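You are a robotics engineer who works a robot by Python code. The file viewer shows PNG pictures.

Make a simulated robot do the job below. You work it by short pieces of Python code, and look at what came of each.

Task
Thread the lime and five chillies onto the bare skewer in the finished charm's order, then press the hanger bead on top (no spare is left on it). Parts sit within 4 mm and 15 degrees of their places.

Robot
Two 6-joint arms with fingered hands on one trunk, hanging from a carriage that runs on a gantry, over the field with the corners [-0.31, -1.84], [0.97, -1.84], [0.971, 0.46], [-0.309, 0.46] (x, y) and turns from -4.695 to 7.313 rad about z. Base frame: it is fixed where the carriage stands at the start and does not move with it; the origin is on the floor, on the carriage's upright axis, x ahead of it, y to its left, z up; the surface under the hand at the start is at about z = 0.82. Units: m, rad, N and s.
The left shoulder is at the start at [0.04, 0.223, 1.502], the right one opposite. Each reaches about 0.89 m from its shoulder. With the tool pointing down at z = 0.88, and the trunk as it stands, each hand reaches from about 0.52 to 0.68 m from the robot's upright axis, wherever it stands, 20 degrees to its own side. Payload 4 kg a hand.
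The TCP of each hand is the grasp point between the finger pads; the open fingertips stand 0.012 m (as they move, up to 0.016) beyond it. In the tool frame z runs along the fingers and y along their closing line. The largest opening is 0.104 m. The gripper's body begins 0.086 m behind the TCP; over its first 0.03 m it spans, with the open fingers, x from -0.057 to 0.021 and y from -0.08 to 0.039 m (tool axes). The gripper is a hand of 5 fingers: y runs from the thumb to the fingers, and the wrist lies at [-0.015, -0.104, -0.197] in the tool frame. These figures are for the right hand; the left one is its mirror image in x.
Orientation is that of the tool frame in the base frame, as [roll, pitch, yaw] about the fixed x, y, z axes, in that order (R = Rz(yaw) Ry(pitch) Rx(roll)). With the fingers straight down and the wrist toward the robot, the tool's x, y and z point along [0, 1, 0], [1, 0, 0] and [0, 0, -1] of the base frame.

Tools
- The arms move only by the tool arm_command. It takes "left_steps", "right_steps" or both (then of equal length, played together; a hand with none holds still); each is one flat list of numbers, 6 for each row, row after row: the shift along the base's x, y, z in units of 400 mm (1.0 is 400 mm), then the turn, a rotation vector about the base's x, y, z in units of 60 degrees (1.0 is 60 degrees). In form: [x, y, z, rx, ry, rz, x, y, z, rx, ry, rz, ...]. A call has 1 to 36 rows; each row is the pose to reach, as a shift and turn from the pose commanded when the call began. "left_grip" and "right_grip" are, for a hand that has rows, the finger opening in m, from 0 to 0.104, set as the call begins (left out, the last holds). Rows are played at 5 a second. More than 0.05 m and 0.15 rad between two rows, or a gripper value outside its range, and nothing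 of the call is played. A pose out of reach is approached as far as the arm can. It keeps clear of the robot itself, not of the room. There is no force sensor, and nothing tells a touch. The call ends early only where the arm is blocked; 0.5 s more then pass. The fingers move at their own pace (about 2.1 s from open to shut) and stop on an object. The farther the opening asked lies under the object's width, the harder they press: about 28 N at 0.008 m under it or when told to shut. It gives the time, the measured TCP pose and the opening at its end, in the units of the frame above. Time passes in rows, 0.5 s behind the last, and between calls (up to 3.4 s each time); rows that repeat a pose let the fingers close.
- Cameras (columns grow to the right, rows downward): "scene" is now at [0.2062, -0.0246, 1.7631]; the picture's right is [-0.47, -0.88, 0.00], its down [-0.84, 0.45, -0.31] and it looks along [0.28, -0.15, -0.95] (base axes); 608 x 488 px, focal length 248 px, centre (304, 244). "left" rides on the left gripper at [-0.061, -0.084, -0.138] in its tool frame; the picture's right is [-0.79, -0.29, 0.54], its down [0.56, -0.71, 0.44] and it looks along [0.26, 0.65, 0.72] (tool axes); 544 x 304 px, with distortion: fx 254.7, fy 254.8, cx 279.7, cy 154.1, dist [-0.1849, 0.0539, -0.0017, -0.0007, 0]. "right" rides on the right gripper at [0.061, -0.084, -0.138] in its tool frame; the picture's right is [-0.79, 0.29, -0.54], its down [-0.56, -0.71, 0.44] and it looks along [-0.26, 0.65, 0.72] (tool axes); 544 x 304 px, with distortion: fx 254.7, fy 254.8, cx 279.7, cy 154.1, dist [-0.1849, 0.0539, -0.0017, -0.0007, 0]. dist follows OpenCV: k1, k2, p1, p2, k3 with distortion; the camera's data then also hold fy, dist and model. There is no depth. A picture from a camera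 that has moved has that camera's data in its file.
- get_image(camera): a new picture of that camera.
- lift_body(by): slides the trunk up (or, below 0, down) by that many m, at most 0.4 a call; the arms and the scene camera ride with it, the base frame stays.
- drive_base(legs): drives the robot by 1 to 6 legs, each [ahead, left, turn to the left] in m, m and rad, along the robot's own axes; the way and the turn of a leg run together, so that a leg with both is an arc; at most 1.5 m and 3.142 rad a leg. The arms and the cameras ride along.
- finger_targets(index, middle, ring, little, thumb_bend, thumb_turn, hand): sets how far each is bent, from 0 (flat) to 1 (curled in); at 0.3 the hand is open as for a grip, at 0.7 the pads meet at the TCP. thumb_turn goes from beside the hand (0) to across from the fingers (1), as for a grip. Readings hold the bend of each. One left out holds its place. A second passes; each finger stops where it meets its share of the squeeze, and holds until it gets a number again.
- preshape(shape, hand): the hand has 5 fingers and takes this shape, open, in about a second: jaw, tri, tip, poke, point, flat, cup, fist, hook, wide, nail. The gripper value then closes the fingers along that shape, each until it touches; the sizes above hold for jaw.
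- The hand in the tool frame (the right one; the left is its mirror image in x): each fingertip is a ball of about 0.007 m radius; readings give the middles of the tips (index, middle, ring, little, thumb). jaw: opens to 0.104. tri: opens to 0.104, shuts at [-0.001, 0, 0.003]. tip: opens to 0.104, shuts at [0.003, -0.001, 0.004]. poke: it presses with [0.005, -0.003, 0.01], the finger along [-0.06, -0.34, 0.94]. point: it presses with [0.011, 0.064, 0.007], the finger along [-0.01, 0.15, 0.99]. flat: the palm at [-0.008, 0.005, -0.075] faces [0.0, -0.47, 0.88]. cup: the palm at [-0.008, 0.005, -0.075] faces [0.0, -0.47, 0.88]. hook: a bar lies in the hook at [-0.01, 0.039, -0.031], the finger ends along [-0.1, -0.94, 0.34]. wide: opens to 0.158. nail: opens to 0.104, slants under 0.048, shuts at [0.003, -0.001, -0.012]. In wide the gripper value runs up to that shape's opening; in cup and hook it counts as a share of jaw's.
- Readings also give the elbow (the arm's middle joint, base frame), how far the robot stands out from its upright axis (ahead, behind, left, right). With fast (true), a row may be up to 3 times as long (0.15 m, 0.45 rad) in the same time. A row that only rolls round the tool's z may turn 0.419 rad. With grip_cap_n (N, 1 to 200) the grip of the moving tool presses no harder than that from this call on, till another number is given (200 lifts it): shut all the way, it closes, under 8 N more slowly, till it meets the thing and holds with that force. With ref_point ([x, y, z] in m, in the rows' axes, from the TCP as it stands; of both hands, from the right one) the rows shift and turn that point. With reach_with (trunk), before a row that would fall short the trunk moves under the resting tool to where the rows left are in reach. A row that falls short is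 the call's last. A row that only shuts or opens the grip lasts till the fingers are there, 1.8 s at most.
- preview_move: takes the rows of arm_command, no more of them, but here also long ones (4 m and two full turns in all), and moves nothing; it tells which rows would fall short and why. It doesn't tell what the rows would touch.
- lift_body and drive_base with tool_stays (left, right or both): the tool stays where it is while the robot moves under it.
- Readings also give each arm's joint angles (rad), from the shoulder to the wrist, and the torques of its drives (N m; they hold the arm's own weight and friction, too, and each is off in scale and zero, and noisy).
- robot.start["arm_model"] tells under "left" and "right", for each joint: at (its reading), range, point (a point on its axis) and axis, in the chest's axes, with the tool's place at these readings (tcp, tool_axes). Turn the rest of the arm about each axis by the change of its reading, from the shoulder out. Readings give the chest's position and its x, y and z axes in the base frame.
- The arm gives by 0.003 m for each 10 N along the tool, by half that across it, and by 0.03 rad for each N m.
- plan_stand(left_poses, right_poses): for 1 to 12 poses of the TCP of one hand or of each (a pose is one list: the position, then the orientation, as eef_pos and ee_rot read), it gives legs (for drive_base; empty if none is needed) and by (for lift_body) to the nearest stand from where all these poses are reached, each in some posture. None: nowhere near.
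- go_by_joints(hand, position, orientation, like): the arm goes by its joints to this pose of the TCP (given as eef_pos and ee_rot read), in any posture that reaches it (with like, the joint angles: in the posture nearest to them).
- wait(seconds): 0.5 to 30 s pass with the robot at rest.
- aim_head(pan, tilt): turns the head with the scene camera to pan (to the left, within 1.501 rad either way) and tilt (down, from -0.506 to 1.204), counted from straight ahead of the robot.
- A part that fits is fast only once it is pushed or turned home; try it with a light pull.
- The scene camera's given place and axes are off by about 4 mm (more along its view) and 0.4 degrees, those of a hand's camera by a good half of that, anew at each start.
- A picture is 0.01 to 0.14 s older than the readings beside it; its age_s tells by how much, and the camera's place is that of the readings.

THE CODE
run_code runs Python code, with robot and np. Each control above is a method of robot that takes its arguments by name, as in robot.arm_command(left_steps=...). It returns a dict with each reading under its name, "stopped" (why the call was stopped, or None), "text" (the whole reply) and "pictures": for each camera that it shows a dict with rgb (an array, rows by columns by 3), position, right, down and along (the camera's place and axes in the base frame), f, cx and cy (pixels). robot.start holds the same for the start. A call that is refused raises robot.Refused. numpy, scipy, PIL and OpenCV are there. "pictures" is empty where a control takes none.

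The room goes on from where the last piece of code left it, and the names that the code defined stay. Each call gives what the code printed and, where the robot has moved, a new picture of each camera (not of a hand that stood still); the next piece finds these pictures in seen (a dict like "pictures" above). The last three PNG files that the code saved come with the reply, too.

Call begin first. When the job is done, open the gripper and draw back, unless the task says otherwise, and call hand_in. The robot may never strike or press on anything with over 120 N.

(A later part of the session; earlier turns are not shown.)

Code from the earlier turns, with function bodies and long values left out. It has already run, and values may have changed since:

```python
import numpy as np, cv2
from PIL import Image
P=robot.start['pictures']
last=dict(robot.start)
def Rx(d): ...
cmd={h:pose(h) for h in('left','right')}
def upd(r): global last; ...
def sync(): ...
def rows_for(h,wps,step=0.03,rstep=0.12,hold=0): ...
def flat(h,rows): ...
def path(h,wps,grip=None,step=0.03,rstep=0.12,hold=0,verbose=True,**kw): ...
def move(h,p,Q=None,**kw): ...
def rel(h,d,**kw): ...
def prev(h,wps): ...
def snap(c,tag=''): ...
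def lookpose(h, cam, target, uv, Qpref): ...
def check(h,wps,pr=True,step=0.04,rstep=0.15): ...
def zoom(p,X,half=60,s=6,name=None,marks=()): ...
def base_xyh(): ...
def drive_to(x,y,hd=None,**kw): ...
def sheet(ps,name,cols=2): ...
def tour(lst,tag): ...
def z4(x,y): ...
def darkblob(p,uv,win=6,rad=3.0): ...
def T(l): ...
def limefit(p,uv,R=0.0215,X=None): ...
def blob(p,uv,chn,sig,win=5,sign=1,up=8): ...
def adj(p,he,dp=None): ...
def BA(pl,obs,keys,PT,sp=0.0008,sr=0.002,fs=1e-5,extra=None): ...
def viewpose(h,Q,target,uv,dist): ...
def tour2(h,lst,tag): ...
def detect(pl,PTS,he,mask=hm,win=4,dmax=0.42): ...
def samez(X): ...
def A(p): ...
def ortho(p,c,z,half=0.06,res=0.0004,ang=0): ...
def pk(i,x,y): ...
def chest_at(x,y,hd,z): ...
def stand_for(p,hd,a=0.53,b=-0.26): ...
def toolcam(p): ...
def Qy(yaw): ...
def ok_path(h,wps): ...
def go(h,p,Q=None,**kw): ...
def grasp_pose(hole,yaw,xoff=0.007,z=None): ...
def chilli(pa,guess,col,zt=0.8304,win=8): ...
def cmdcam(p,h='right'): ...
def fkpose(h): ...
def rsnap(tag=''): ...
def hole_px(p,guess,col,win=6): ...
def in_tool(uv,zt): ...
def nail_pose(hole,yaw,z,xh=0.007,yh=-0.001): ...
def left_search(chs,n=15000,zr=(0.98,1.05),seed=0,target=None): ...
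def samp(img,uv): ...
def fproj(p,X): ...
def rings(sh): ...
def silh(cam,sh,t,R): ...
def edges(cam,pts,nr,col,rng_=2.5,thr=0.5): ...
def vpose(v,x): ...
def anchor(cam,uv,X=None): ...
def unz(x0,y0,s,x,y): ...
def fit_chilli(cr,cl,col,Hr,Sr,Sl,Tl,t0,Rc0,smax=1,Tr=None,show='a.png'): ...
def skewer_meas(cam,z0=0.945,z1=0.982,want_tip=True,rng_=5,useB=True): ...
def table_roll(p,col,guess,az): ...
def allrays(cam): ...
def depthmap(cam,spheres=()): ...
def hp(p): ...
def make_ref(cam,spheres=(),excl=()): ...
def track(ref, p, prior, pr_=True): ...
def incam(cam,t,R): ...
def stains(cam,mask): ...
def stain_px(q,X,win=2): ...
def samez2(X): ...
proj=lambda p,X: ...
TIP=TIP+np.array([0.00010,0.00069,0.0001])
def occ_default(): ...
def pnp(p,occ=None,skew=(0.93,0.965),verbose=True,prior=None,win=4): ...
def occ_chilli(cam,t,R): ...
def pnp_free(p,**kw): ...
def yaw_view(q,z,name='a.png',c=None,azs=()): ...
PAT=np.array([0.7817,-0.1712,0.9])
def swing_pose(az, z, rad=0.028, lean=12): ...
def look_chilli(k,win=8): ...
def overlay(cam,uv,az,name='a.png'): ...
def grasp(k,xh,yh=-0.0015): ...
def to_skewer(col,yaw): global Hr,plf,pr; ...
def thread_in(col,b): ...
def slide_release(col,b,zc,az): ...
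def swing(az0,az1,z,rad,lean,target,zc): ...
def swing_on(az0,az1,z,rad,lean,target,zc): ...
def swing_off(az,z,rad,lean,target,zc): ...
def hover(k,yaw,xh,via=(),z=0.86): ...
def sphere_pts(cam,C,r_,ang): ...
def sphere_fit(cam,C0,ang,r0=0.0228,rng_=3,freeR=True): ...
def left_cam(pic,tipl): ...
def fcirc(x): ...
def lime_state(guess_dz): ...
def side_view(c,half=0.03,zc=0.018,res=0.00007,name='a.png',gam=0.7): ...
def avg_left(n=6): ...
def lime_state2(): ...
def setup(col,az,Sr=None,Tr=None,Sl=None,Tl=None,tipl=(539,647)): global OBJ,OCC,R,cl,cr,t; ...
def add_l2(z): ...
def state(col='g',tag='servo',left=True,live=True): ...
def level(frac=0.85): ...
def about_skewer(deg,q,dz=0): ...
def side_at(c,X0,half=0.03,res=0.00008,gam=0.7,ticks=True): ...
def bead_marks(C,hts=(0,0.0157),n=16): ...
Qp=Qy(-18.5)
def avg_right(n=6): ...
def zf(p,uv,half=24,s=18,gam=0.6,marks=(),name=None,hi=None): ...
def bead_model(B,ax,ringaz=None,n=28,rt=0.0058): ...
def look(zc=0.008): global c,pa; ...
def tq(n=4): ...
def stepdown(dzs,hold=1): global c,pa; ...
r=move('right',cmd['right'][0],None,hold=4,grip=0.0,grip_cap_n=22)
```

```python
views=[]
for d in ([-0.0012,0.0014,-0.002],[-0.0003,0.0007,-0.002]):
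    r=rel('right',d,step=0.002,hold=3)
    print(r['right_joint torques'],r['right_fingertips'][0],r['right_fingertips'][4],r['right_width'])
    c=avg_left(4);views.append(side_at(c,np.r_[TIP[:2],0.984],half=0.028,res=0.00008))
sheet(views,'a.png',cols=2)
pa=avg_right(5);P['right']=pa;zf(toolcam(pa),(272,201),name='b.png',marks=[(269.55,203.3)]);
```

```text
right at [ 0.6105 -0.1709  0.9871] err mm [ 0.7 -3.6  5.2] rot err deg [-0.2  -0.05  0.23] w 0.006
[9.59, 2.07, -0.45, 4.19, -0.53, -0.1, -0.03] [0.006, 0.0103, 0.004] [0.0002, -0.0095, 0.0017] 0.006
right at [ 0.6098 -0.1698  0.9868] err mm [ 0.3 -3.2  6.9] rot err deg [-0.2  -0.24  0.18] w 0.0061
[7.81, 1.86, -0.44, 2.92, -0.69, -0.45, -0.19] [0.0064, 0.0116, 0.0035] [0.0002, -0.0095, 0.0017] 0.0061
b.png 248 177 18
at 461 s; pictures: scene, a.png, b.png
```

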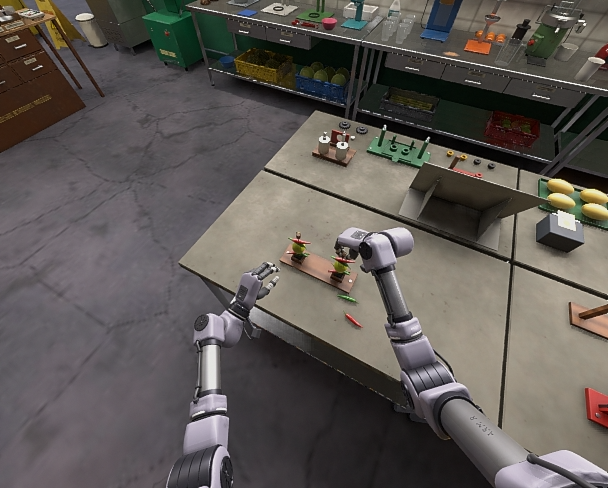

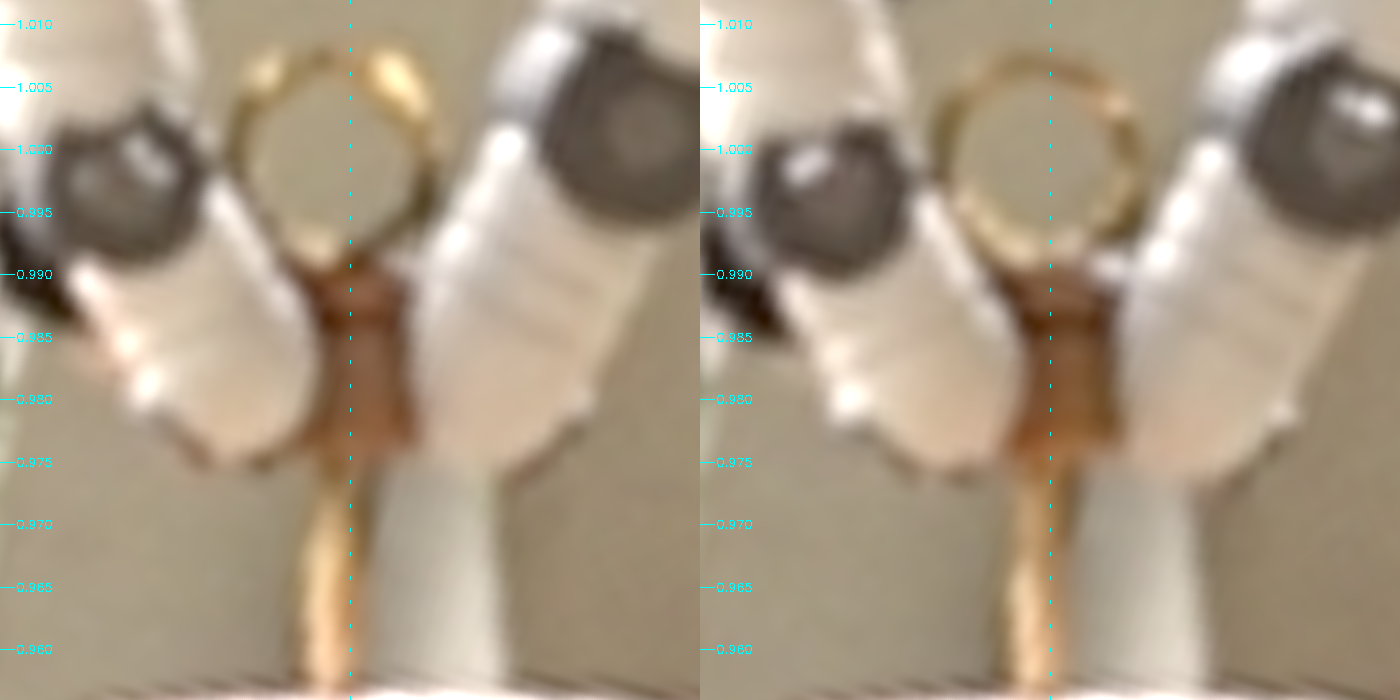

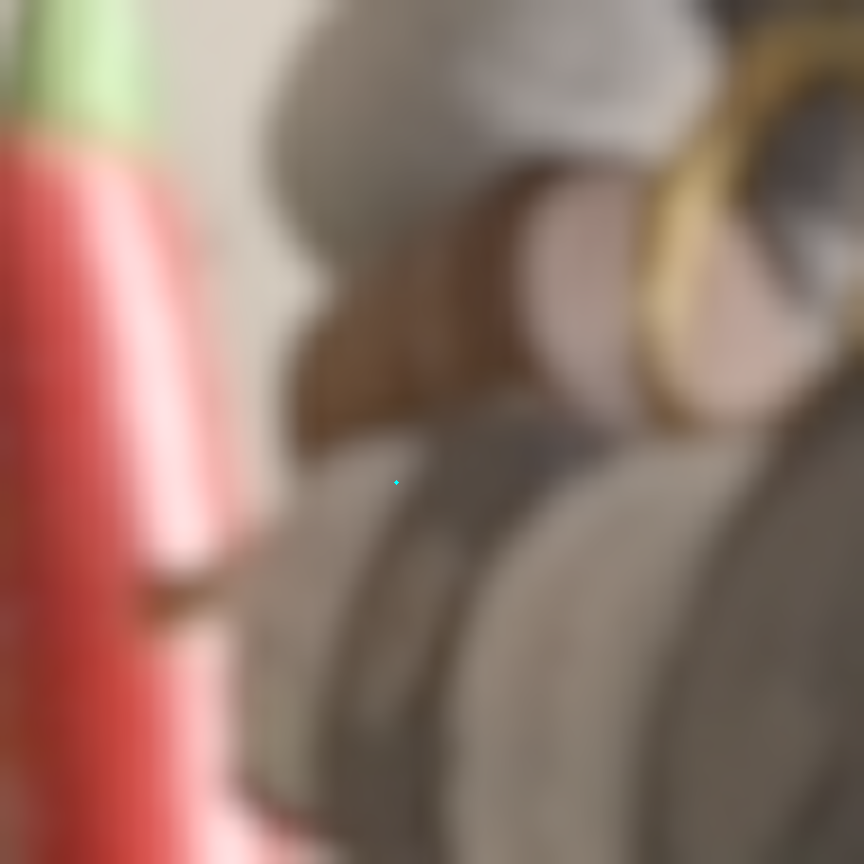

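```python
views=[]
for t in ([0.6102,-0.1685,0.9872],[0.6102,-0.1685,0.9905]):
    r=move('right',np.array(t),None,step=0.002,hold=2)
    print(r['right_joint torques'],r['right_fingertips'][0],r['right_fingertips'][4],r['right_width'])
    c=avg_left(4);views.append(side_at(c,np.r_[TIP[:2],0.975],half=0.036,res=0.0001))
    views.append(side_at(c,np.r_[TIP[:2],0.865],half=0.036,res=0.0001))
sheet([views[0],views[2],views[1],views[3]],'a.png',cols=2)
```

```text
right at [ 0.6089 -0.1697  0.9881] err mm [-1.3 -1.2  0.9] rot err deg [0.07 0.04 0.18] w 0.0058
[13.27, 3.36, -0.53, 7.32, -0.56, 0.53, -0.01] [0.0059, 0.0095, 0.0042] [0.0002, -0.0095, 0.0017] 0.0058
right at [ 0.6086 -0.1694  0.9903] err mm [-1.6 -0.9 -0.2] rot err deg [0.07 0.04 0.18] w 0.0057
[14.5, 2.68, -0.17, 7.98, -0.47, 0.67, 0.03] [0.0059, 0.0095, 0.0042] [0.0002, -0.0095, 0.0017] 0.0057
at 463 s; pictures: scene, right, a.png
```

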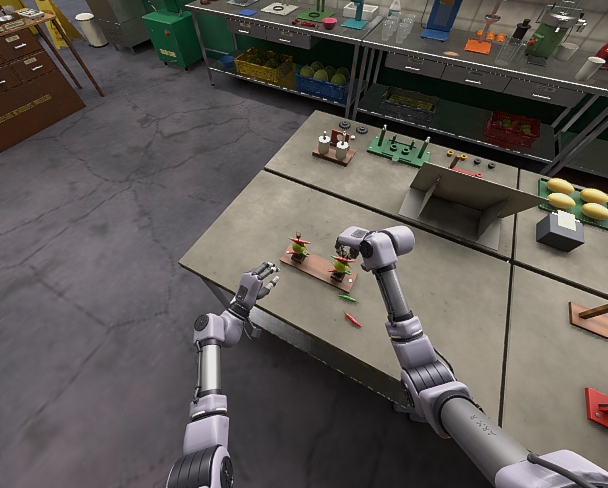

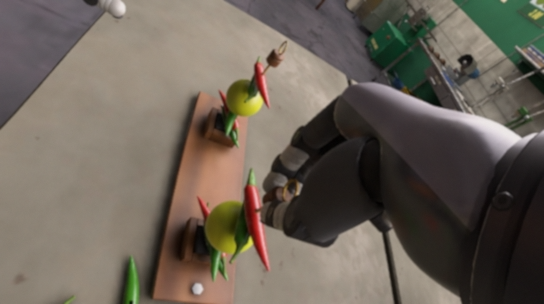

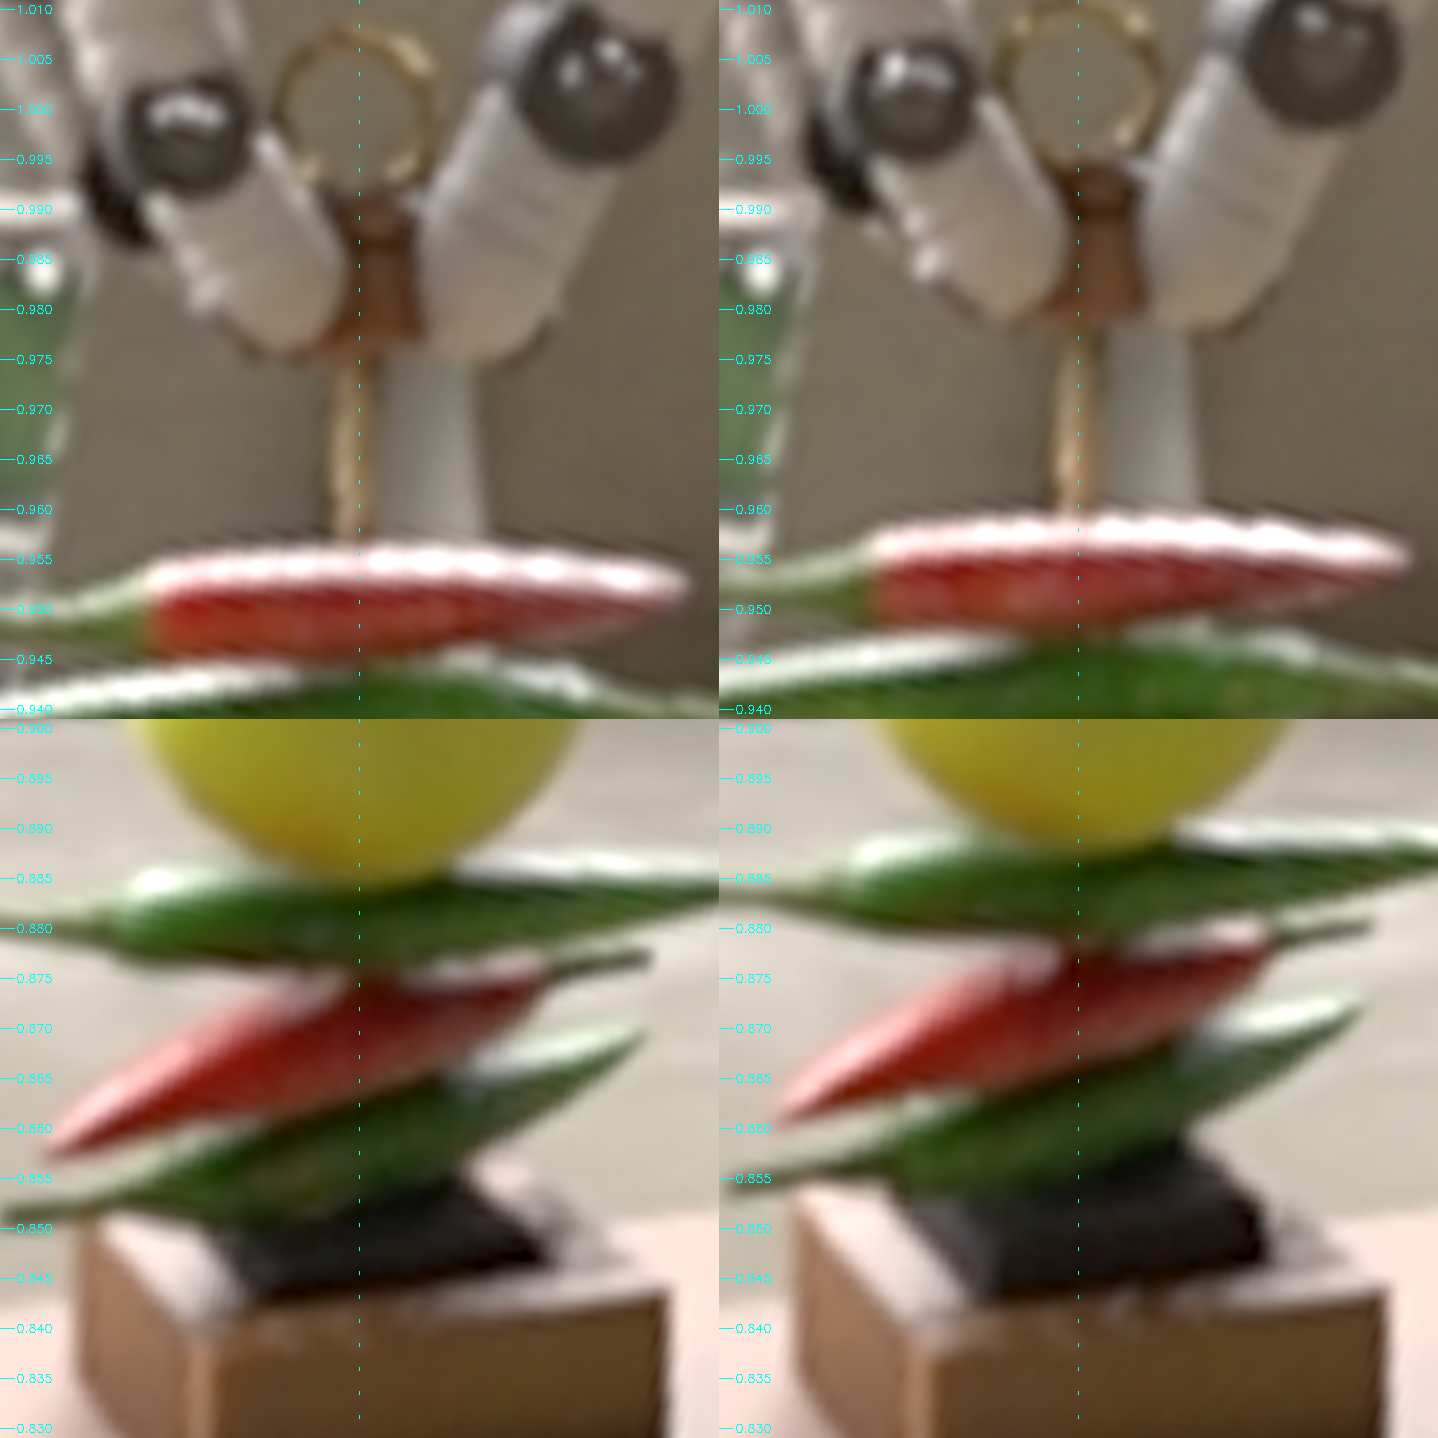

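```python
views=[]
r=move('right',np.array([0.6104,-0.1685,0.9862]),None,step=0.0015,hold=2)
print(r['right_joint torques'])
c=avg_left(4);views.append(side_at(c,np.r_[TIP[:2],0.975],half=0.036,res=0.0001));views.append(side_at(c,np.r_[TIP[:2],0.865],half=0.036,res=0.0001))
r=move('right',cmd['right'][0],None,hold=3,grip=0.0,grip_cap_n=5)
r=move('right',cmd['right'][0],None,hold=5,grip=0.034,grip_cap_n=200)
print(r['right_joint torques'],r['right_fingertips'],r['right_width'])
c=avg_left(4);views.append(side_at(c,np.r_[TIP[:2],0.975],half=0.036,res=0.0001));views.append(side_at(c,np.r_[TIP[:2],0.865],half=0.036,res=0.0001))
sheet([views[0],views[2],views[1],views[3]],'a.png',cols=2)
```

```text
right at [ 0.6104 -0.17    0.9879] err mm [ 0.  -1.5  1.7] rot err deg [0.07 0.04 0.18] w 0.0057
[12.94, 2.57, -0.21, 7.35, -0.49, 0.31, -0.03]
right at [ 0.6104 -0.1699  0.988 ] err mm [ 0.  -1.4  1.8] rot err deg [0.07 0.04 0.18] w 0.0068
right at [ 0.6086 -0.1699  0.9856] err mm [-1.8 -1.4 -0.6] rot err deg [0.07 0.04 0.18] w 0.0321
[13.46, 2.92, -1.04, 8.07, -0.54, 0.53, 0.01] [[0.0083, 0.0242, 0.0044], [-0.01, 0.0239, 0.0039], [-0.0259, -0.0079, -0.0562], [-0.0417, -0.0096, -0.062], [0.0002, -0.0245, 0.0026]] 0.0321
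at 468 s; pictures: scene, right, a.png
```

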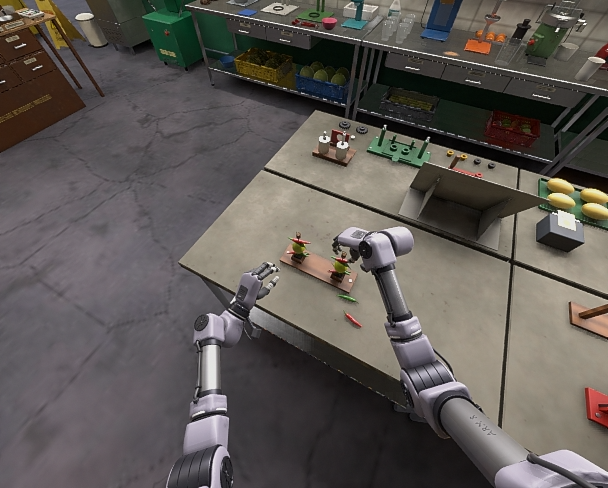

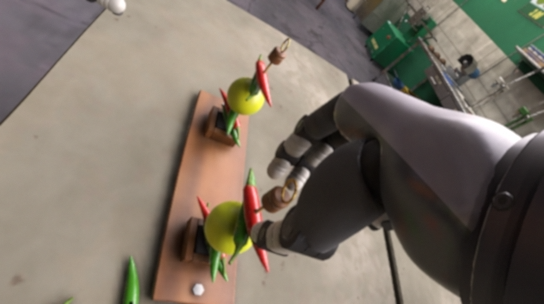

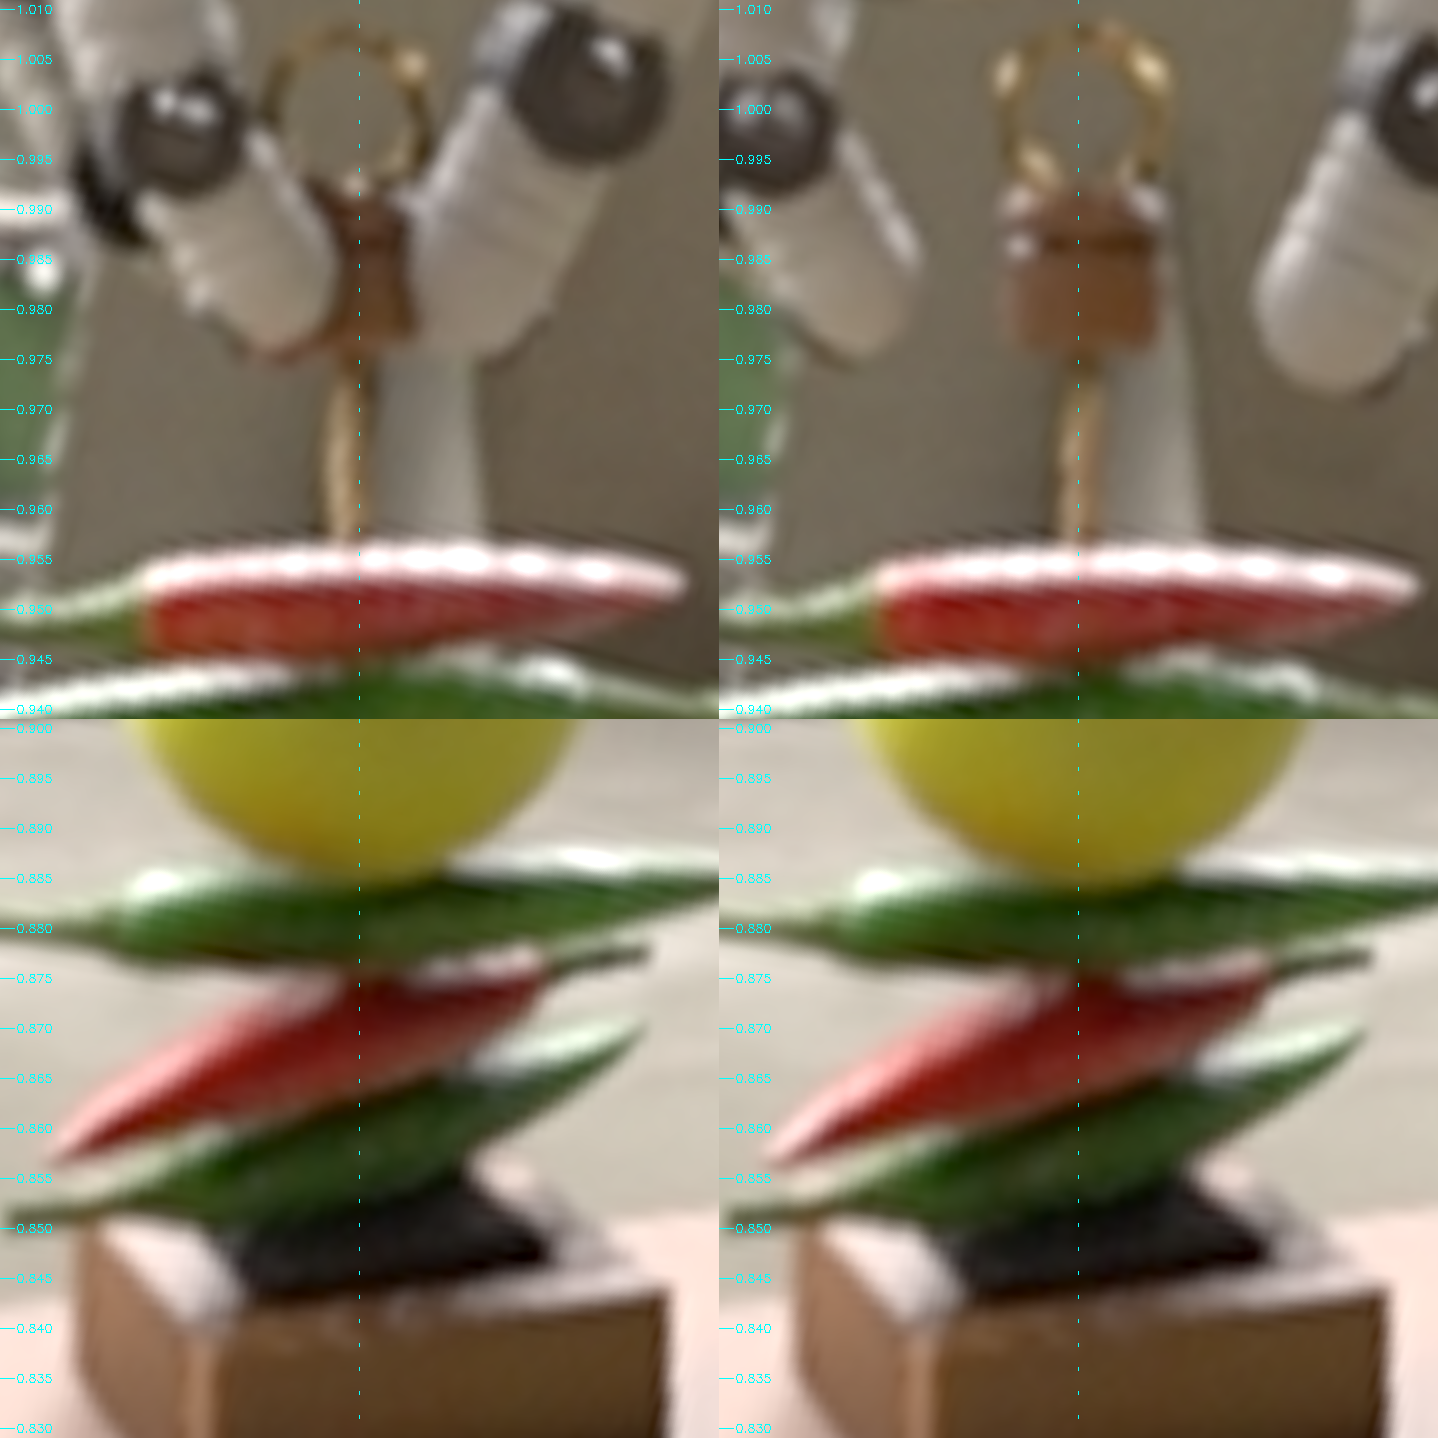

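```python
r=go('right',np.r_[cmd['right'][0][:2],1.035],None,step=0.01,hold=1)
r=go('right',np.array([0.585,-0.145,1.09]),Qp,step=0.02,hold=2,grip=0.07)
c=avg_left(8)
Image.fromarray(np.hstack([side_at(c,np.r_[PAT[:2],0.925],half=0.1,res=0.00025),side_at(c,np.r_[TIP[:2],0.925],half=0.1,res=0.00025)])).save('a.png')
pa=avg_right(4)
Image.fromarray(pa['rgb'].astype(np.uint8)).resize((1088,608),Image.BICUBIC).save('b.png')
```

```text
right at [ 0.6096 -0.1702  1.035 ] err mm [-0.8 -1.7  0. ] rot err deg [0.07 0.04 0.18] w 0.0321
right at [ 0.5847 -0.1467  1.0896] err mm [-0.3 -1.7 -0.4] rot err deg [ 0.13 -0.14  0.06] w 0.0721
at 471 s; pictures: scene, right, a.png, b.png
```

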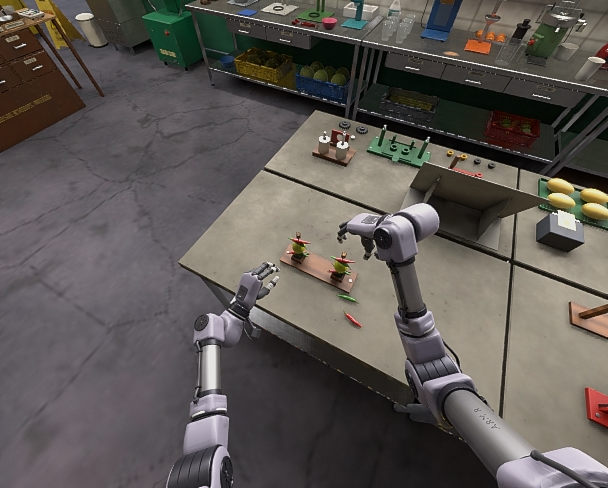

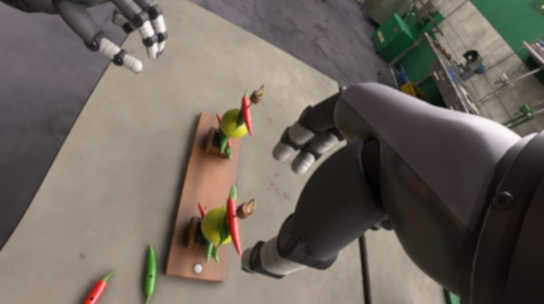

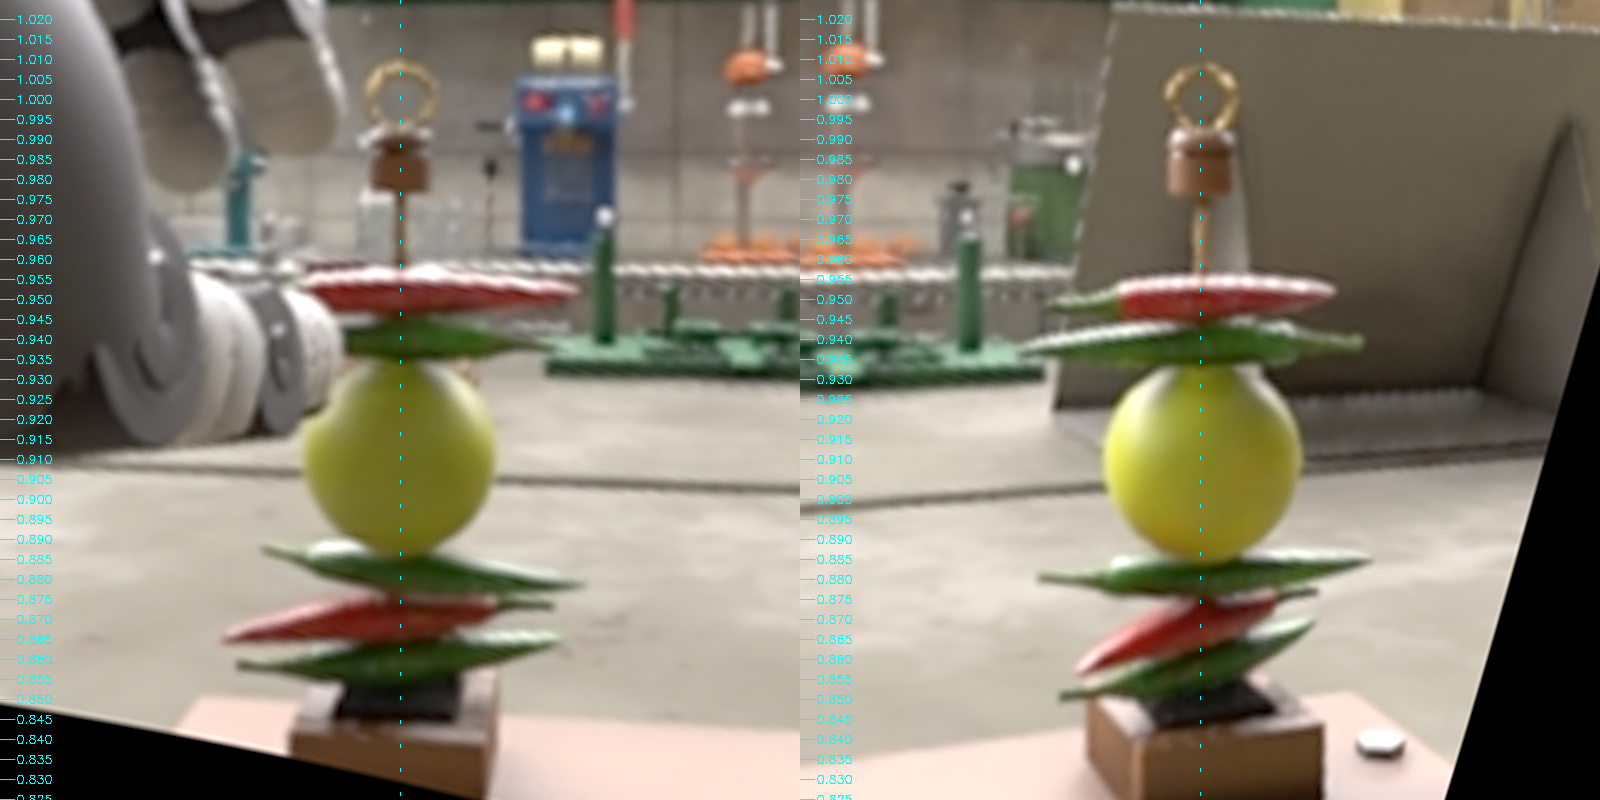

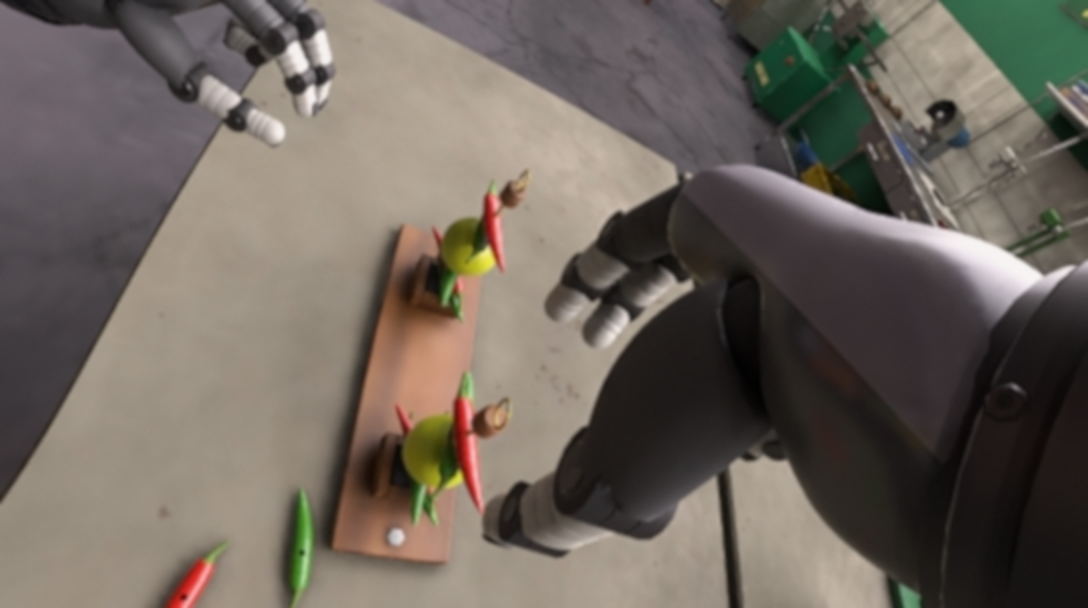

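```python
c_mine=c;r_mine=pa
x0,y0,h0=base_xyh()
r=drive_to(x0+PAT[0]-TIP[0],y0+PAT[1]-TIP[1])
c_pat=avg_left(8);r_pat=avg_right(4)
Image.fromarray(np.hstack([side_at(c_pat,np.r_[TIP[:2],0.925],half=0.1,res=0.00025),side_at(c_mine,np.r_[TIP[:2],0.925],half=0.1,res=0.00025)])).save('a.png')
sheet([zf(q,(222,228),half=55,s=7,gam=0.8) for q in (r_pat,r_mine)],'b.png')
```

```text
base [ 0.5713  0.4312 -0.7899] L [ 0.95   -0.012   0.9752] R [ 0.7558 -0.1477  1.0887]
at 473 s; pictures: scene, right, left, a.png, b.png
```

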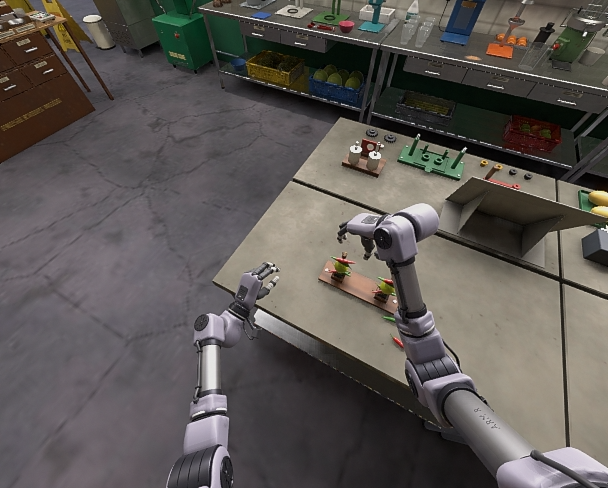

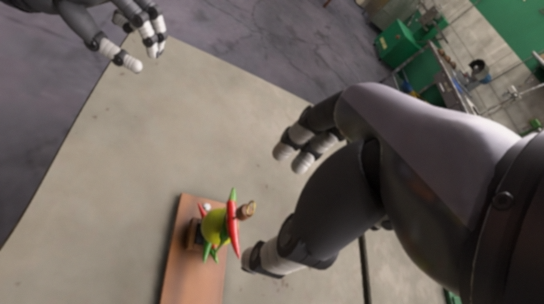

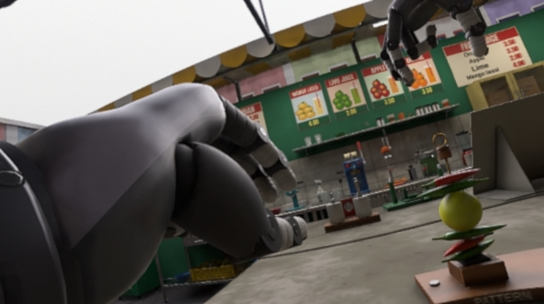

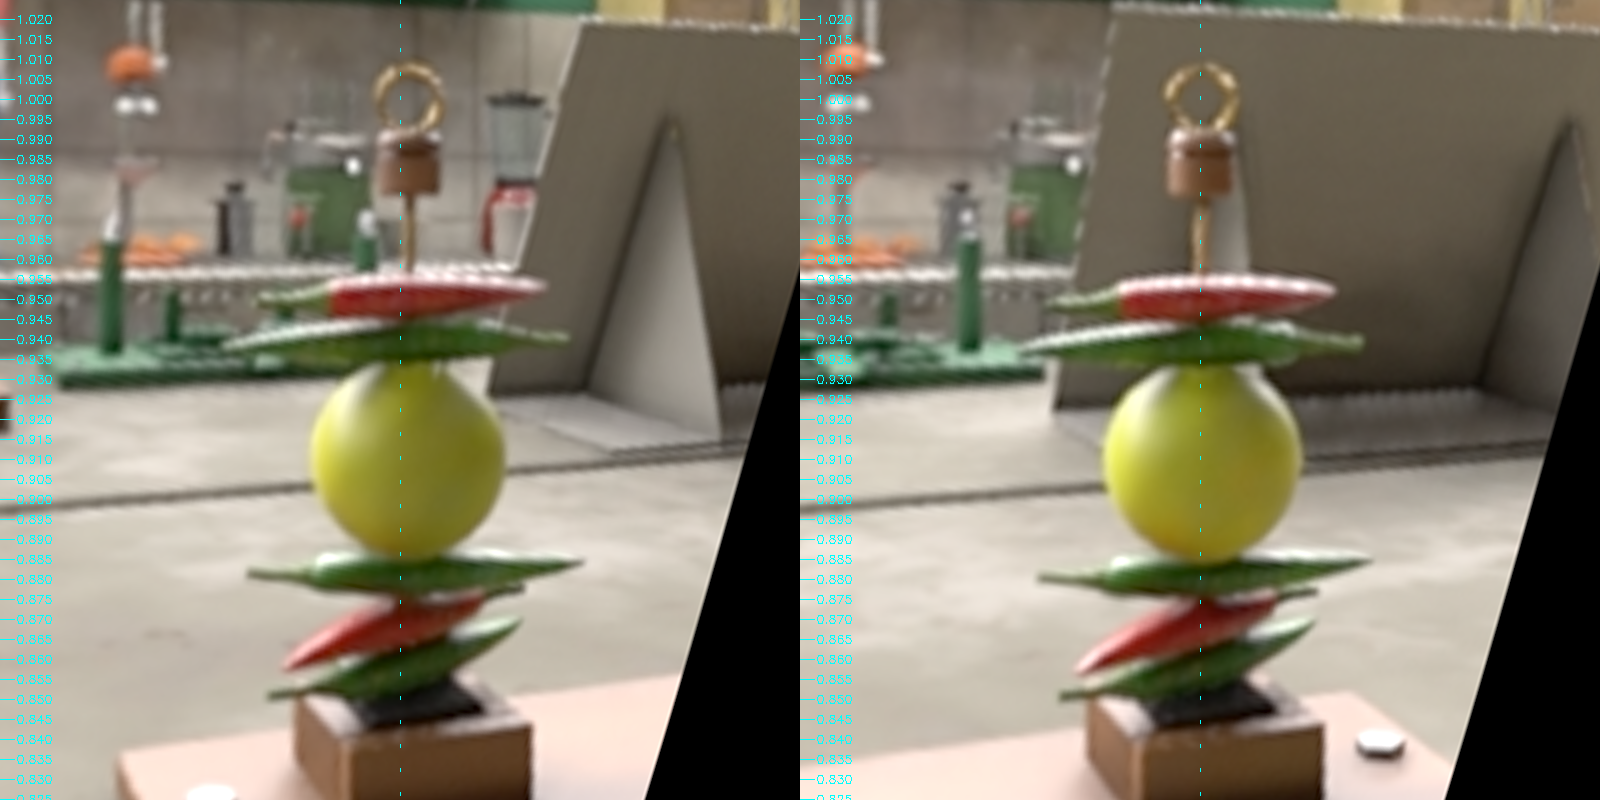

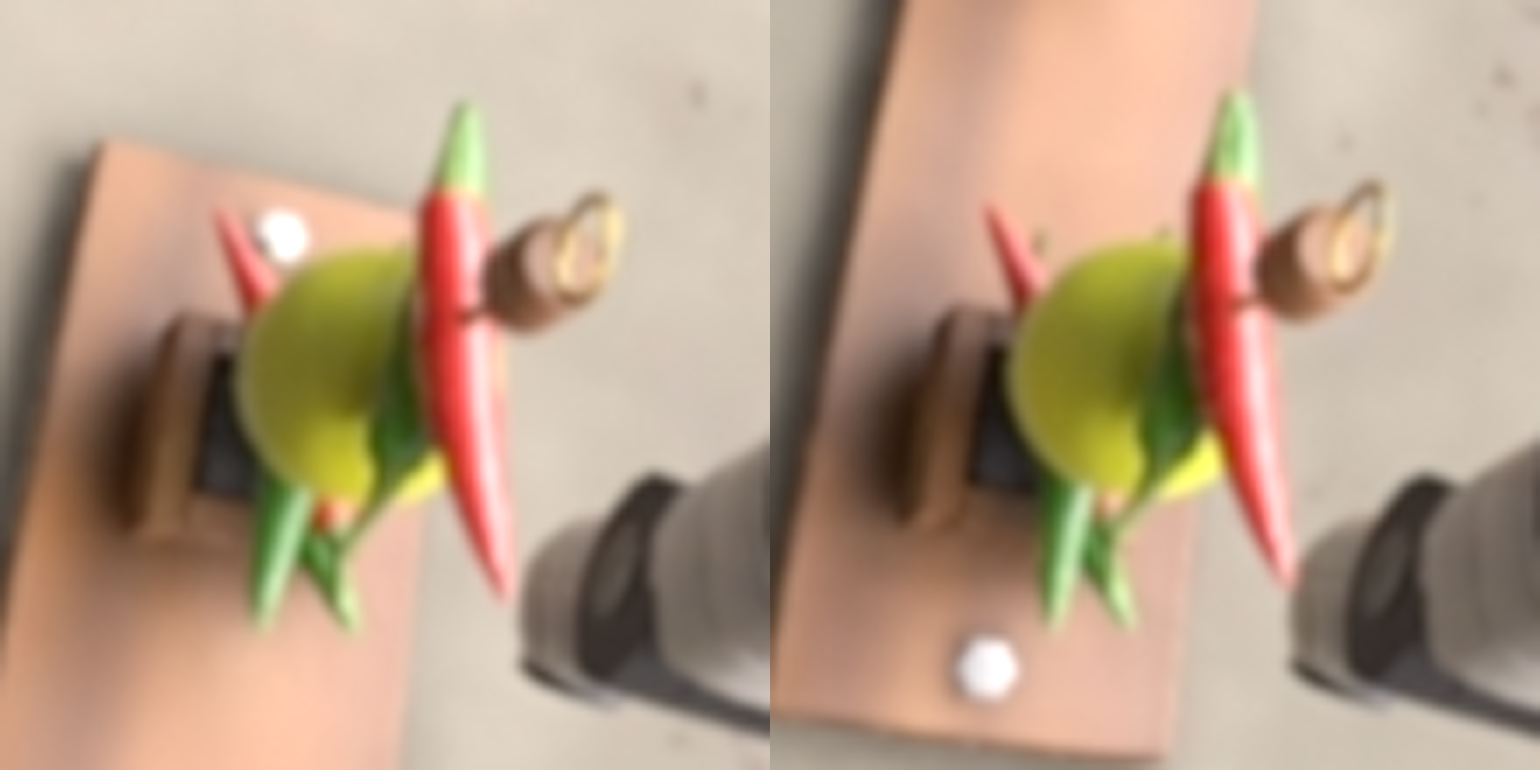

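```python
upd(robot.lift_body(by=0.10));sync()
r=drive_to(0.40,0.432,-15)
r=move('right',cmd['right'][0],None,hold=4,grip=0.10)
r=move('left',cmd['left'][0],None,hold=6,grip=0.10)
upd(robot.aim_head(pan=-0.85,tilt=1.0))
upd(robot.wait(seconds=3))
s=snap('scene')
zoom(s,np.array([0.63,-0.13,0.87]),half=70,s=7,name='a.png',marks=[np.array([0.5407,-0.1076,0.826]),np.array([0.504,-0.0428,0.826])])
print(last['left_eef_pos'],last['right_eef_pos'],last['left_width'],last['right_width'])
```

```text
base [ 0.3997  0.4335 -0.279 ] L [0.9465 0.2309 1.0748] R [0.8433 0.0183 1.1892]
right at [0.8435 0.0187 1.1892] err mm [0.2 0.4 0. ] rot err deg [ 0.01 -0.06 -0.  ] w 0.0996
left at [0.9467 0.2314 1.0748] err mm [0.2 0.5 0. ] rot err deg [0. 0. 0.] w 0.0976
a.png x0,y0,s 271 207 7
[0.9467, 0.2314, 1.0748] [0.8435, 0.0187, 1.1892] 0.0976 0.0996
at 487 s; pictures: scene, right, left, a.png
```

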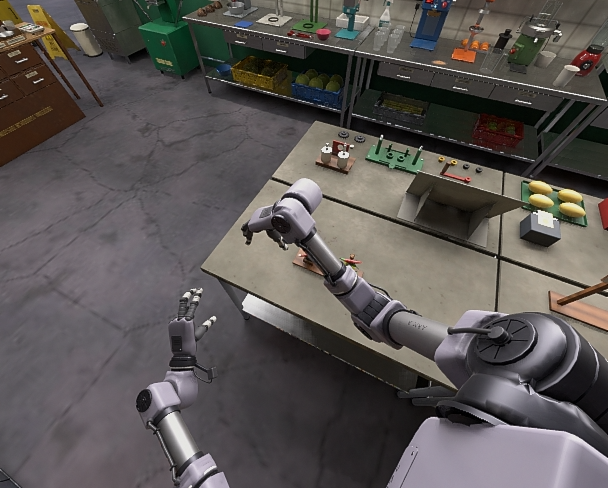

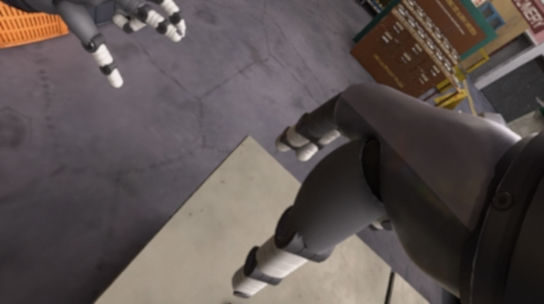

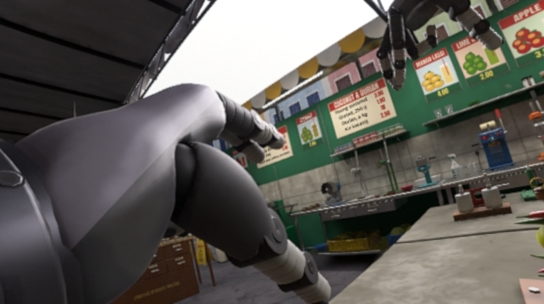

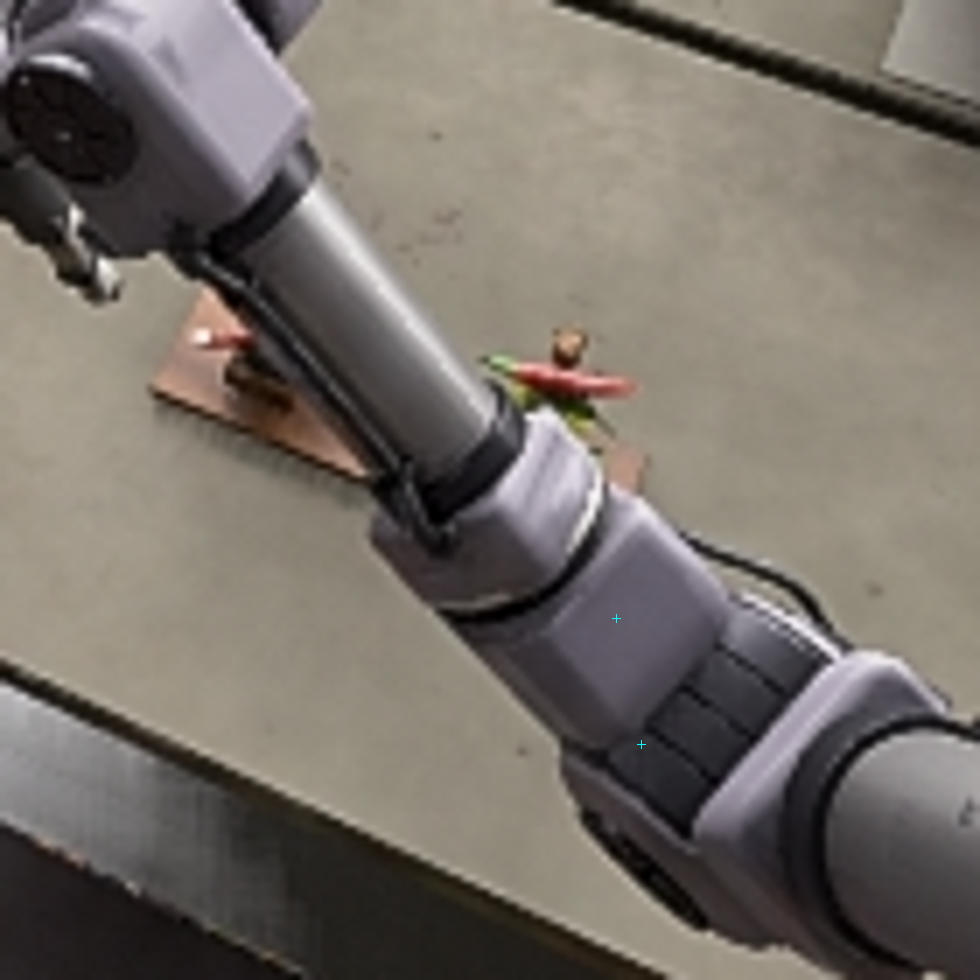

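```python
r=drive_to(0.40,0.432,12)
upd(robot.aim_head(pan=-1.3,tilt=1.0))
s=snap('scene')
zoom(s,np.array([0.63,-0.13,0.87]),half=70,s=7,name='a.png',marks=[np.array([0.5407,-0.1076,0.826]),np.array([0.504,-0.0428,0.826])]);
```

```text
base [0.3999 0.4322 0.214 ] L [0.9768 0.5121 1.0753] R [0.988  0.2753 1.1883]
a.png x0,y0,s 284 195 7
at 490 s; pictures: scene, right, left, a.png
```

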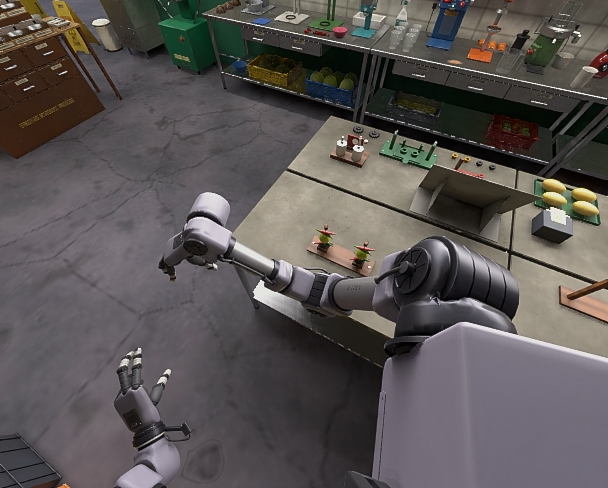

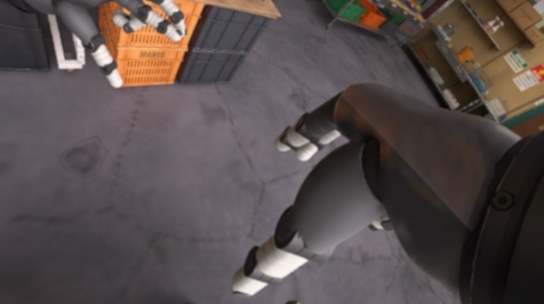

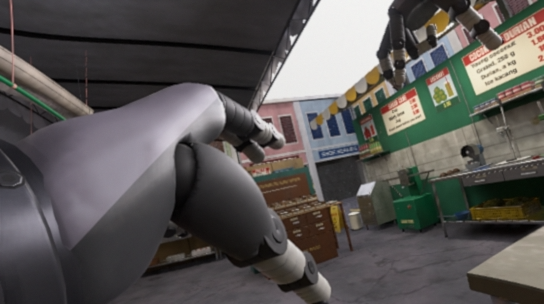

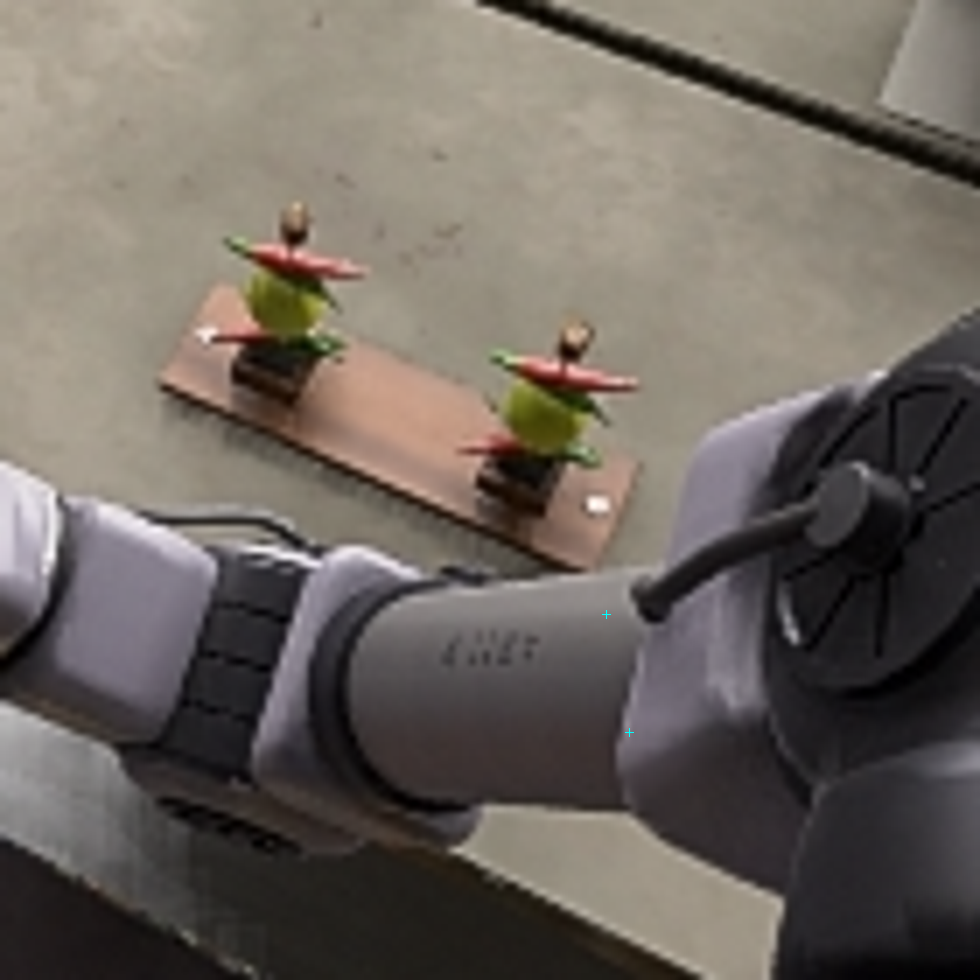

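Request:
hand_in()

```text
Handed in.
```

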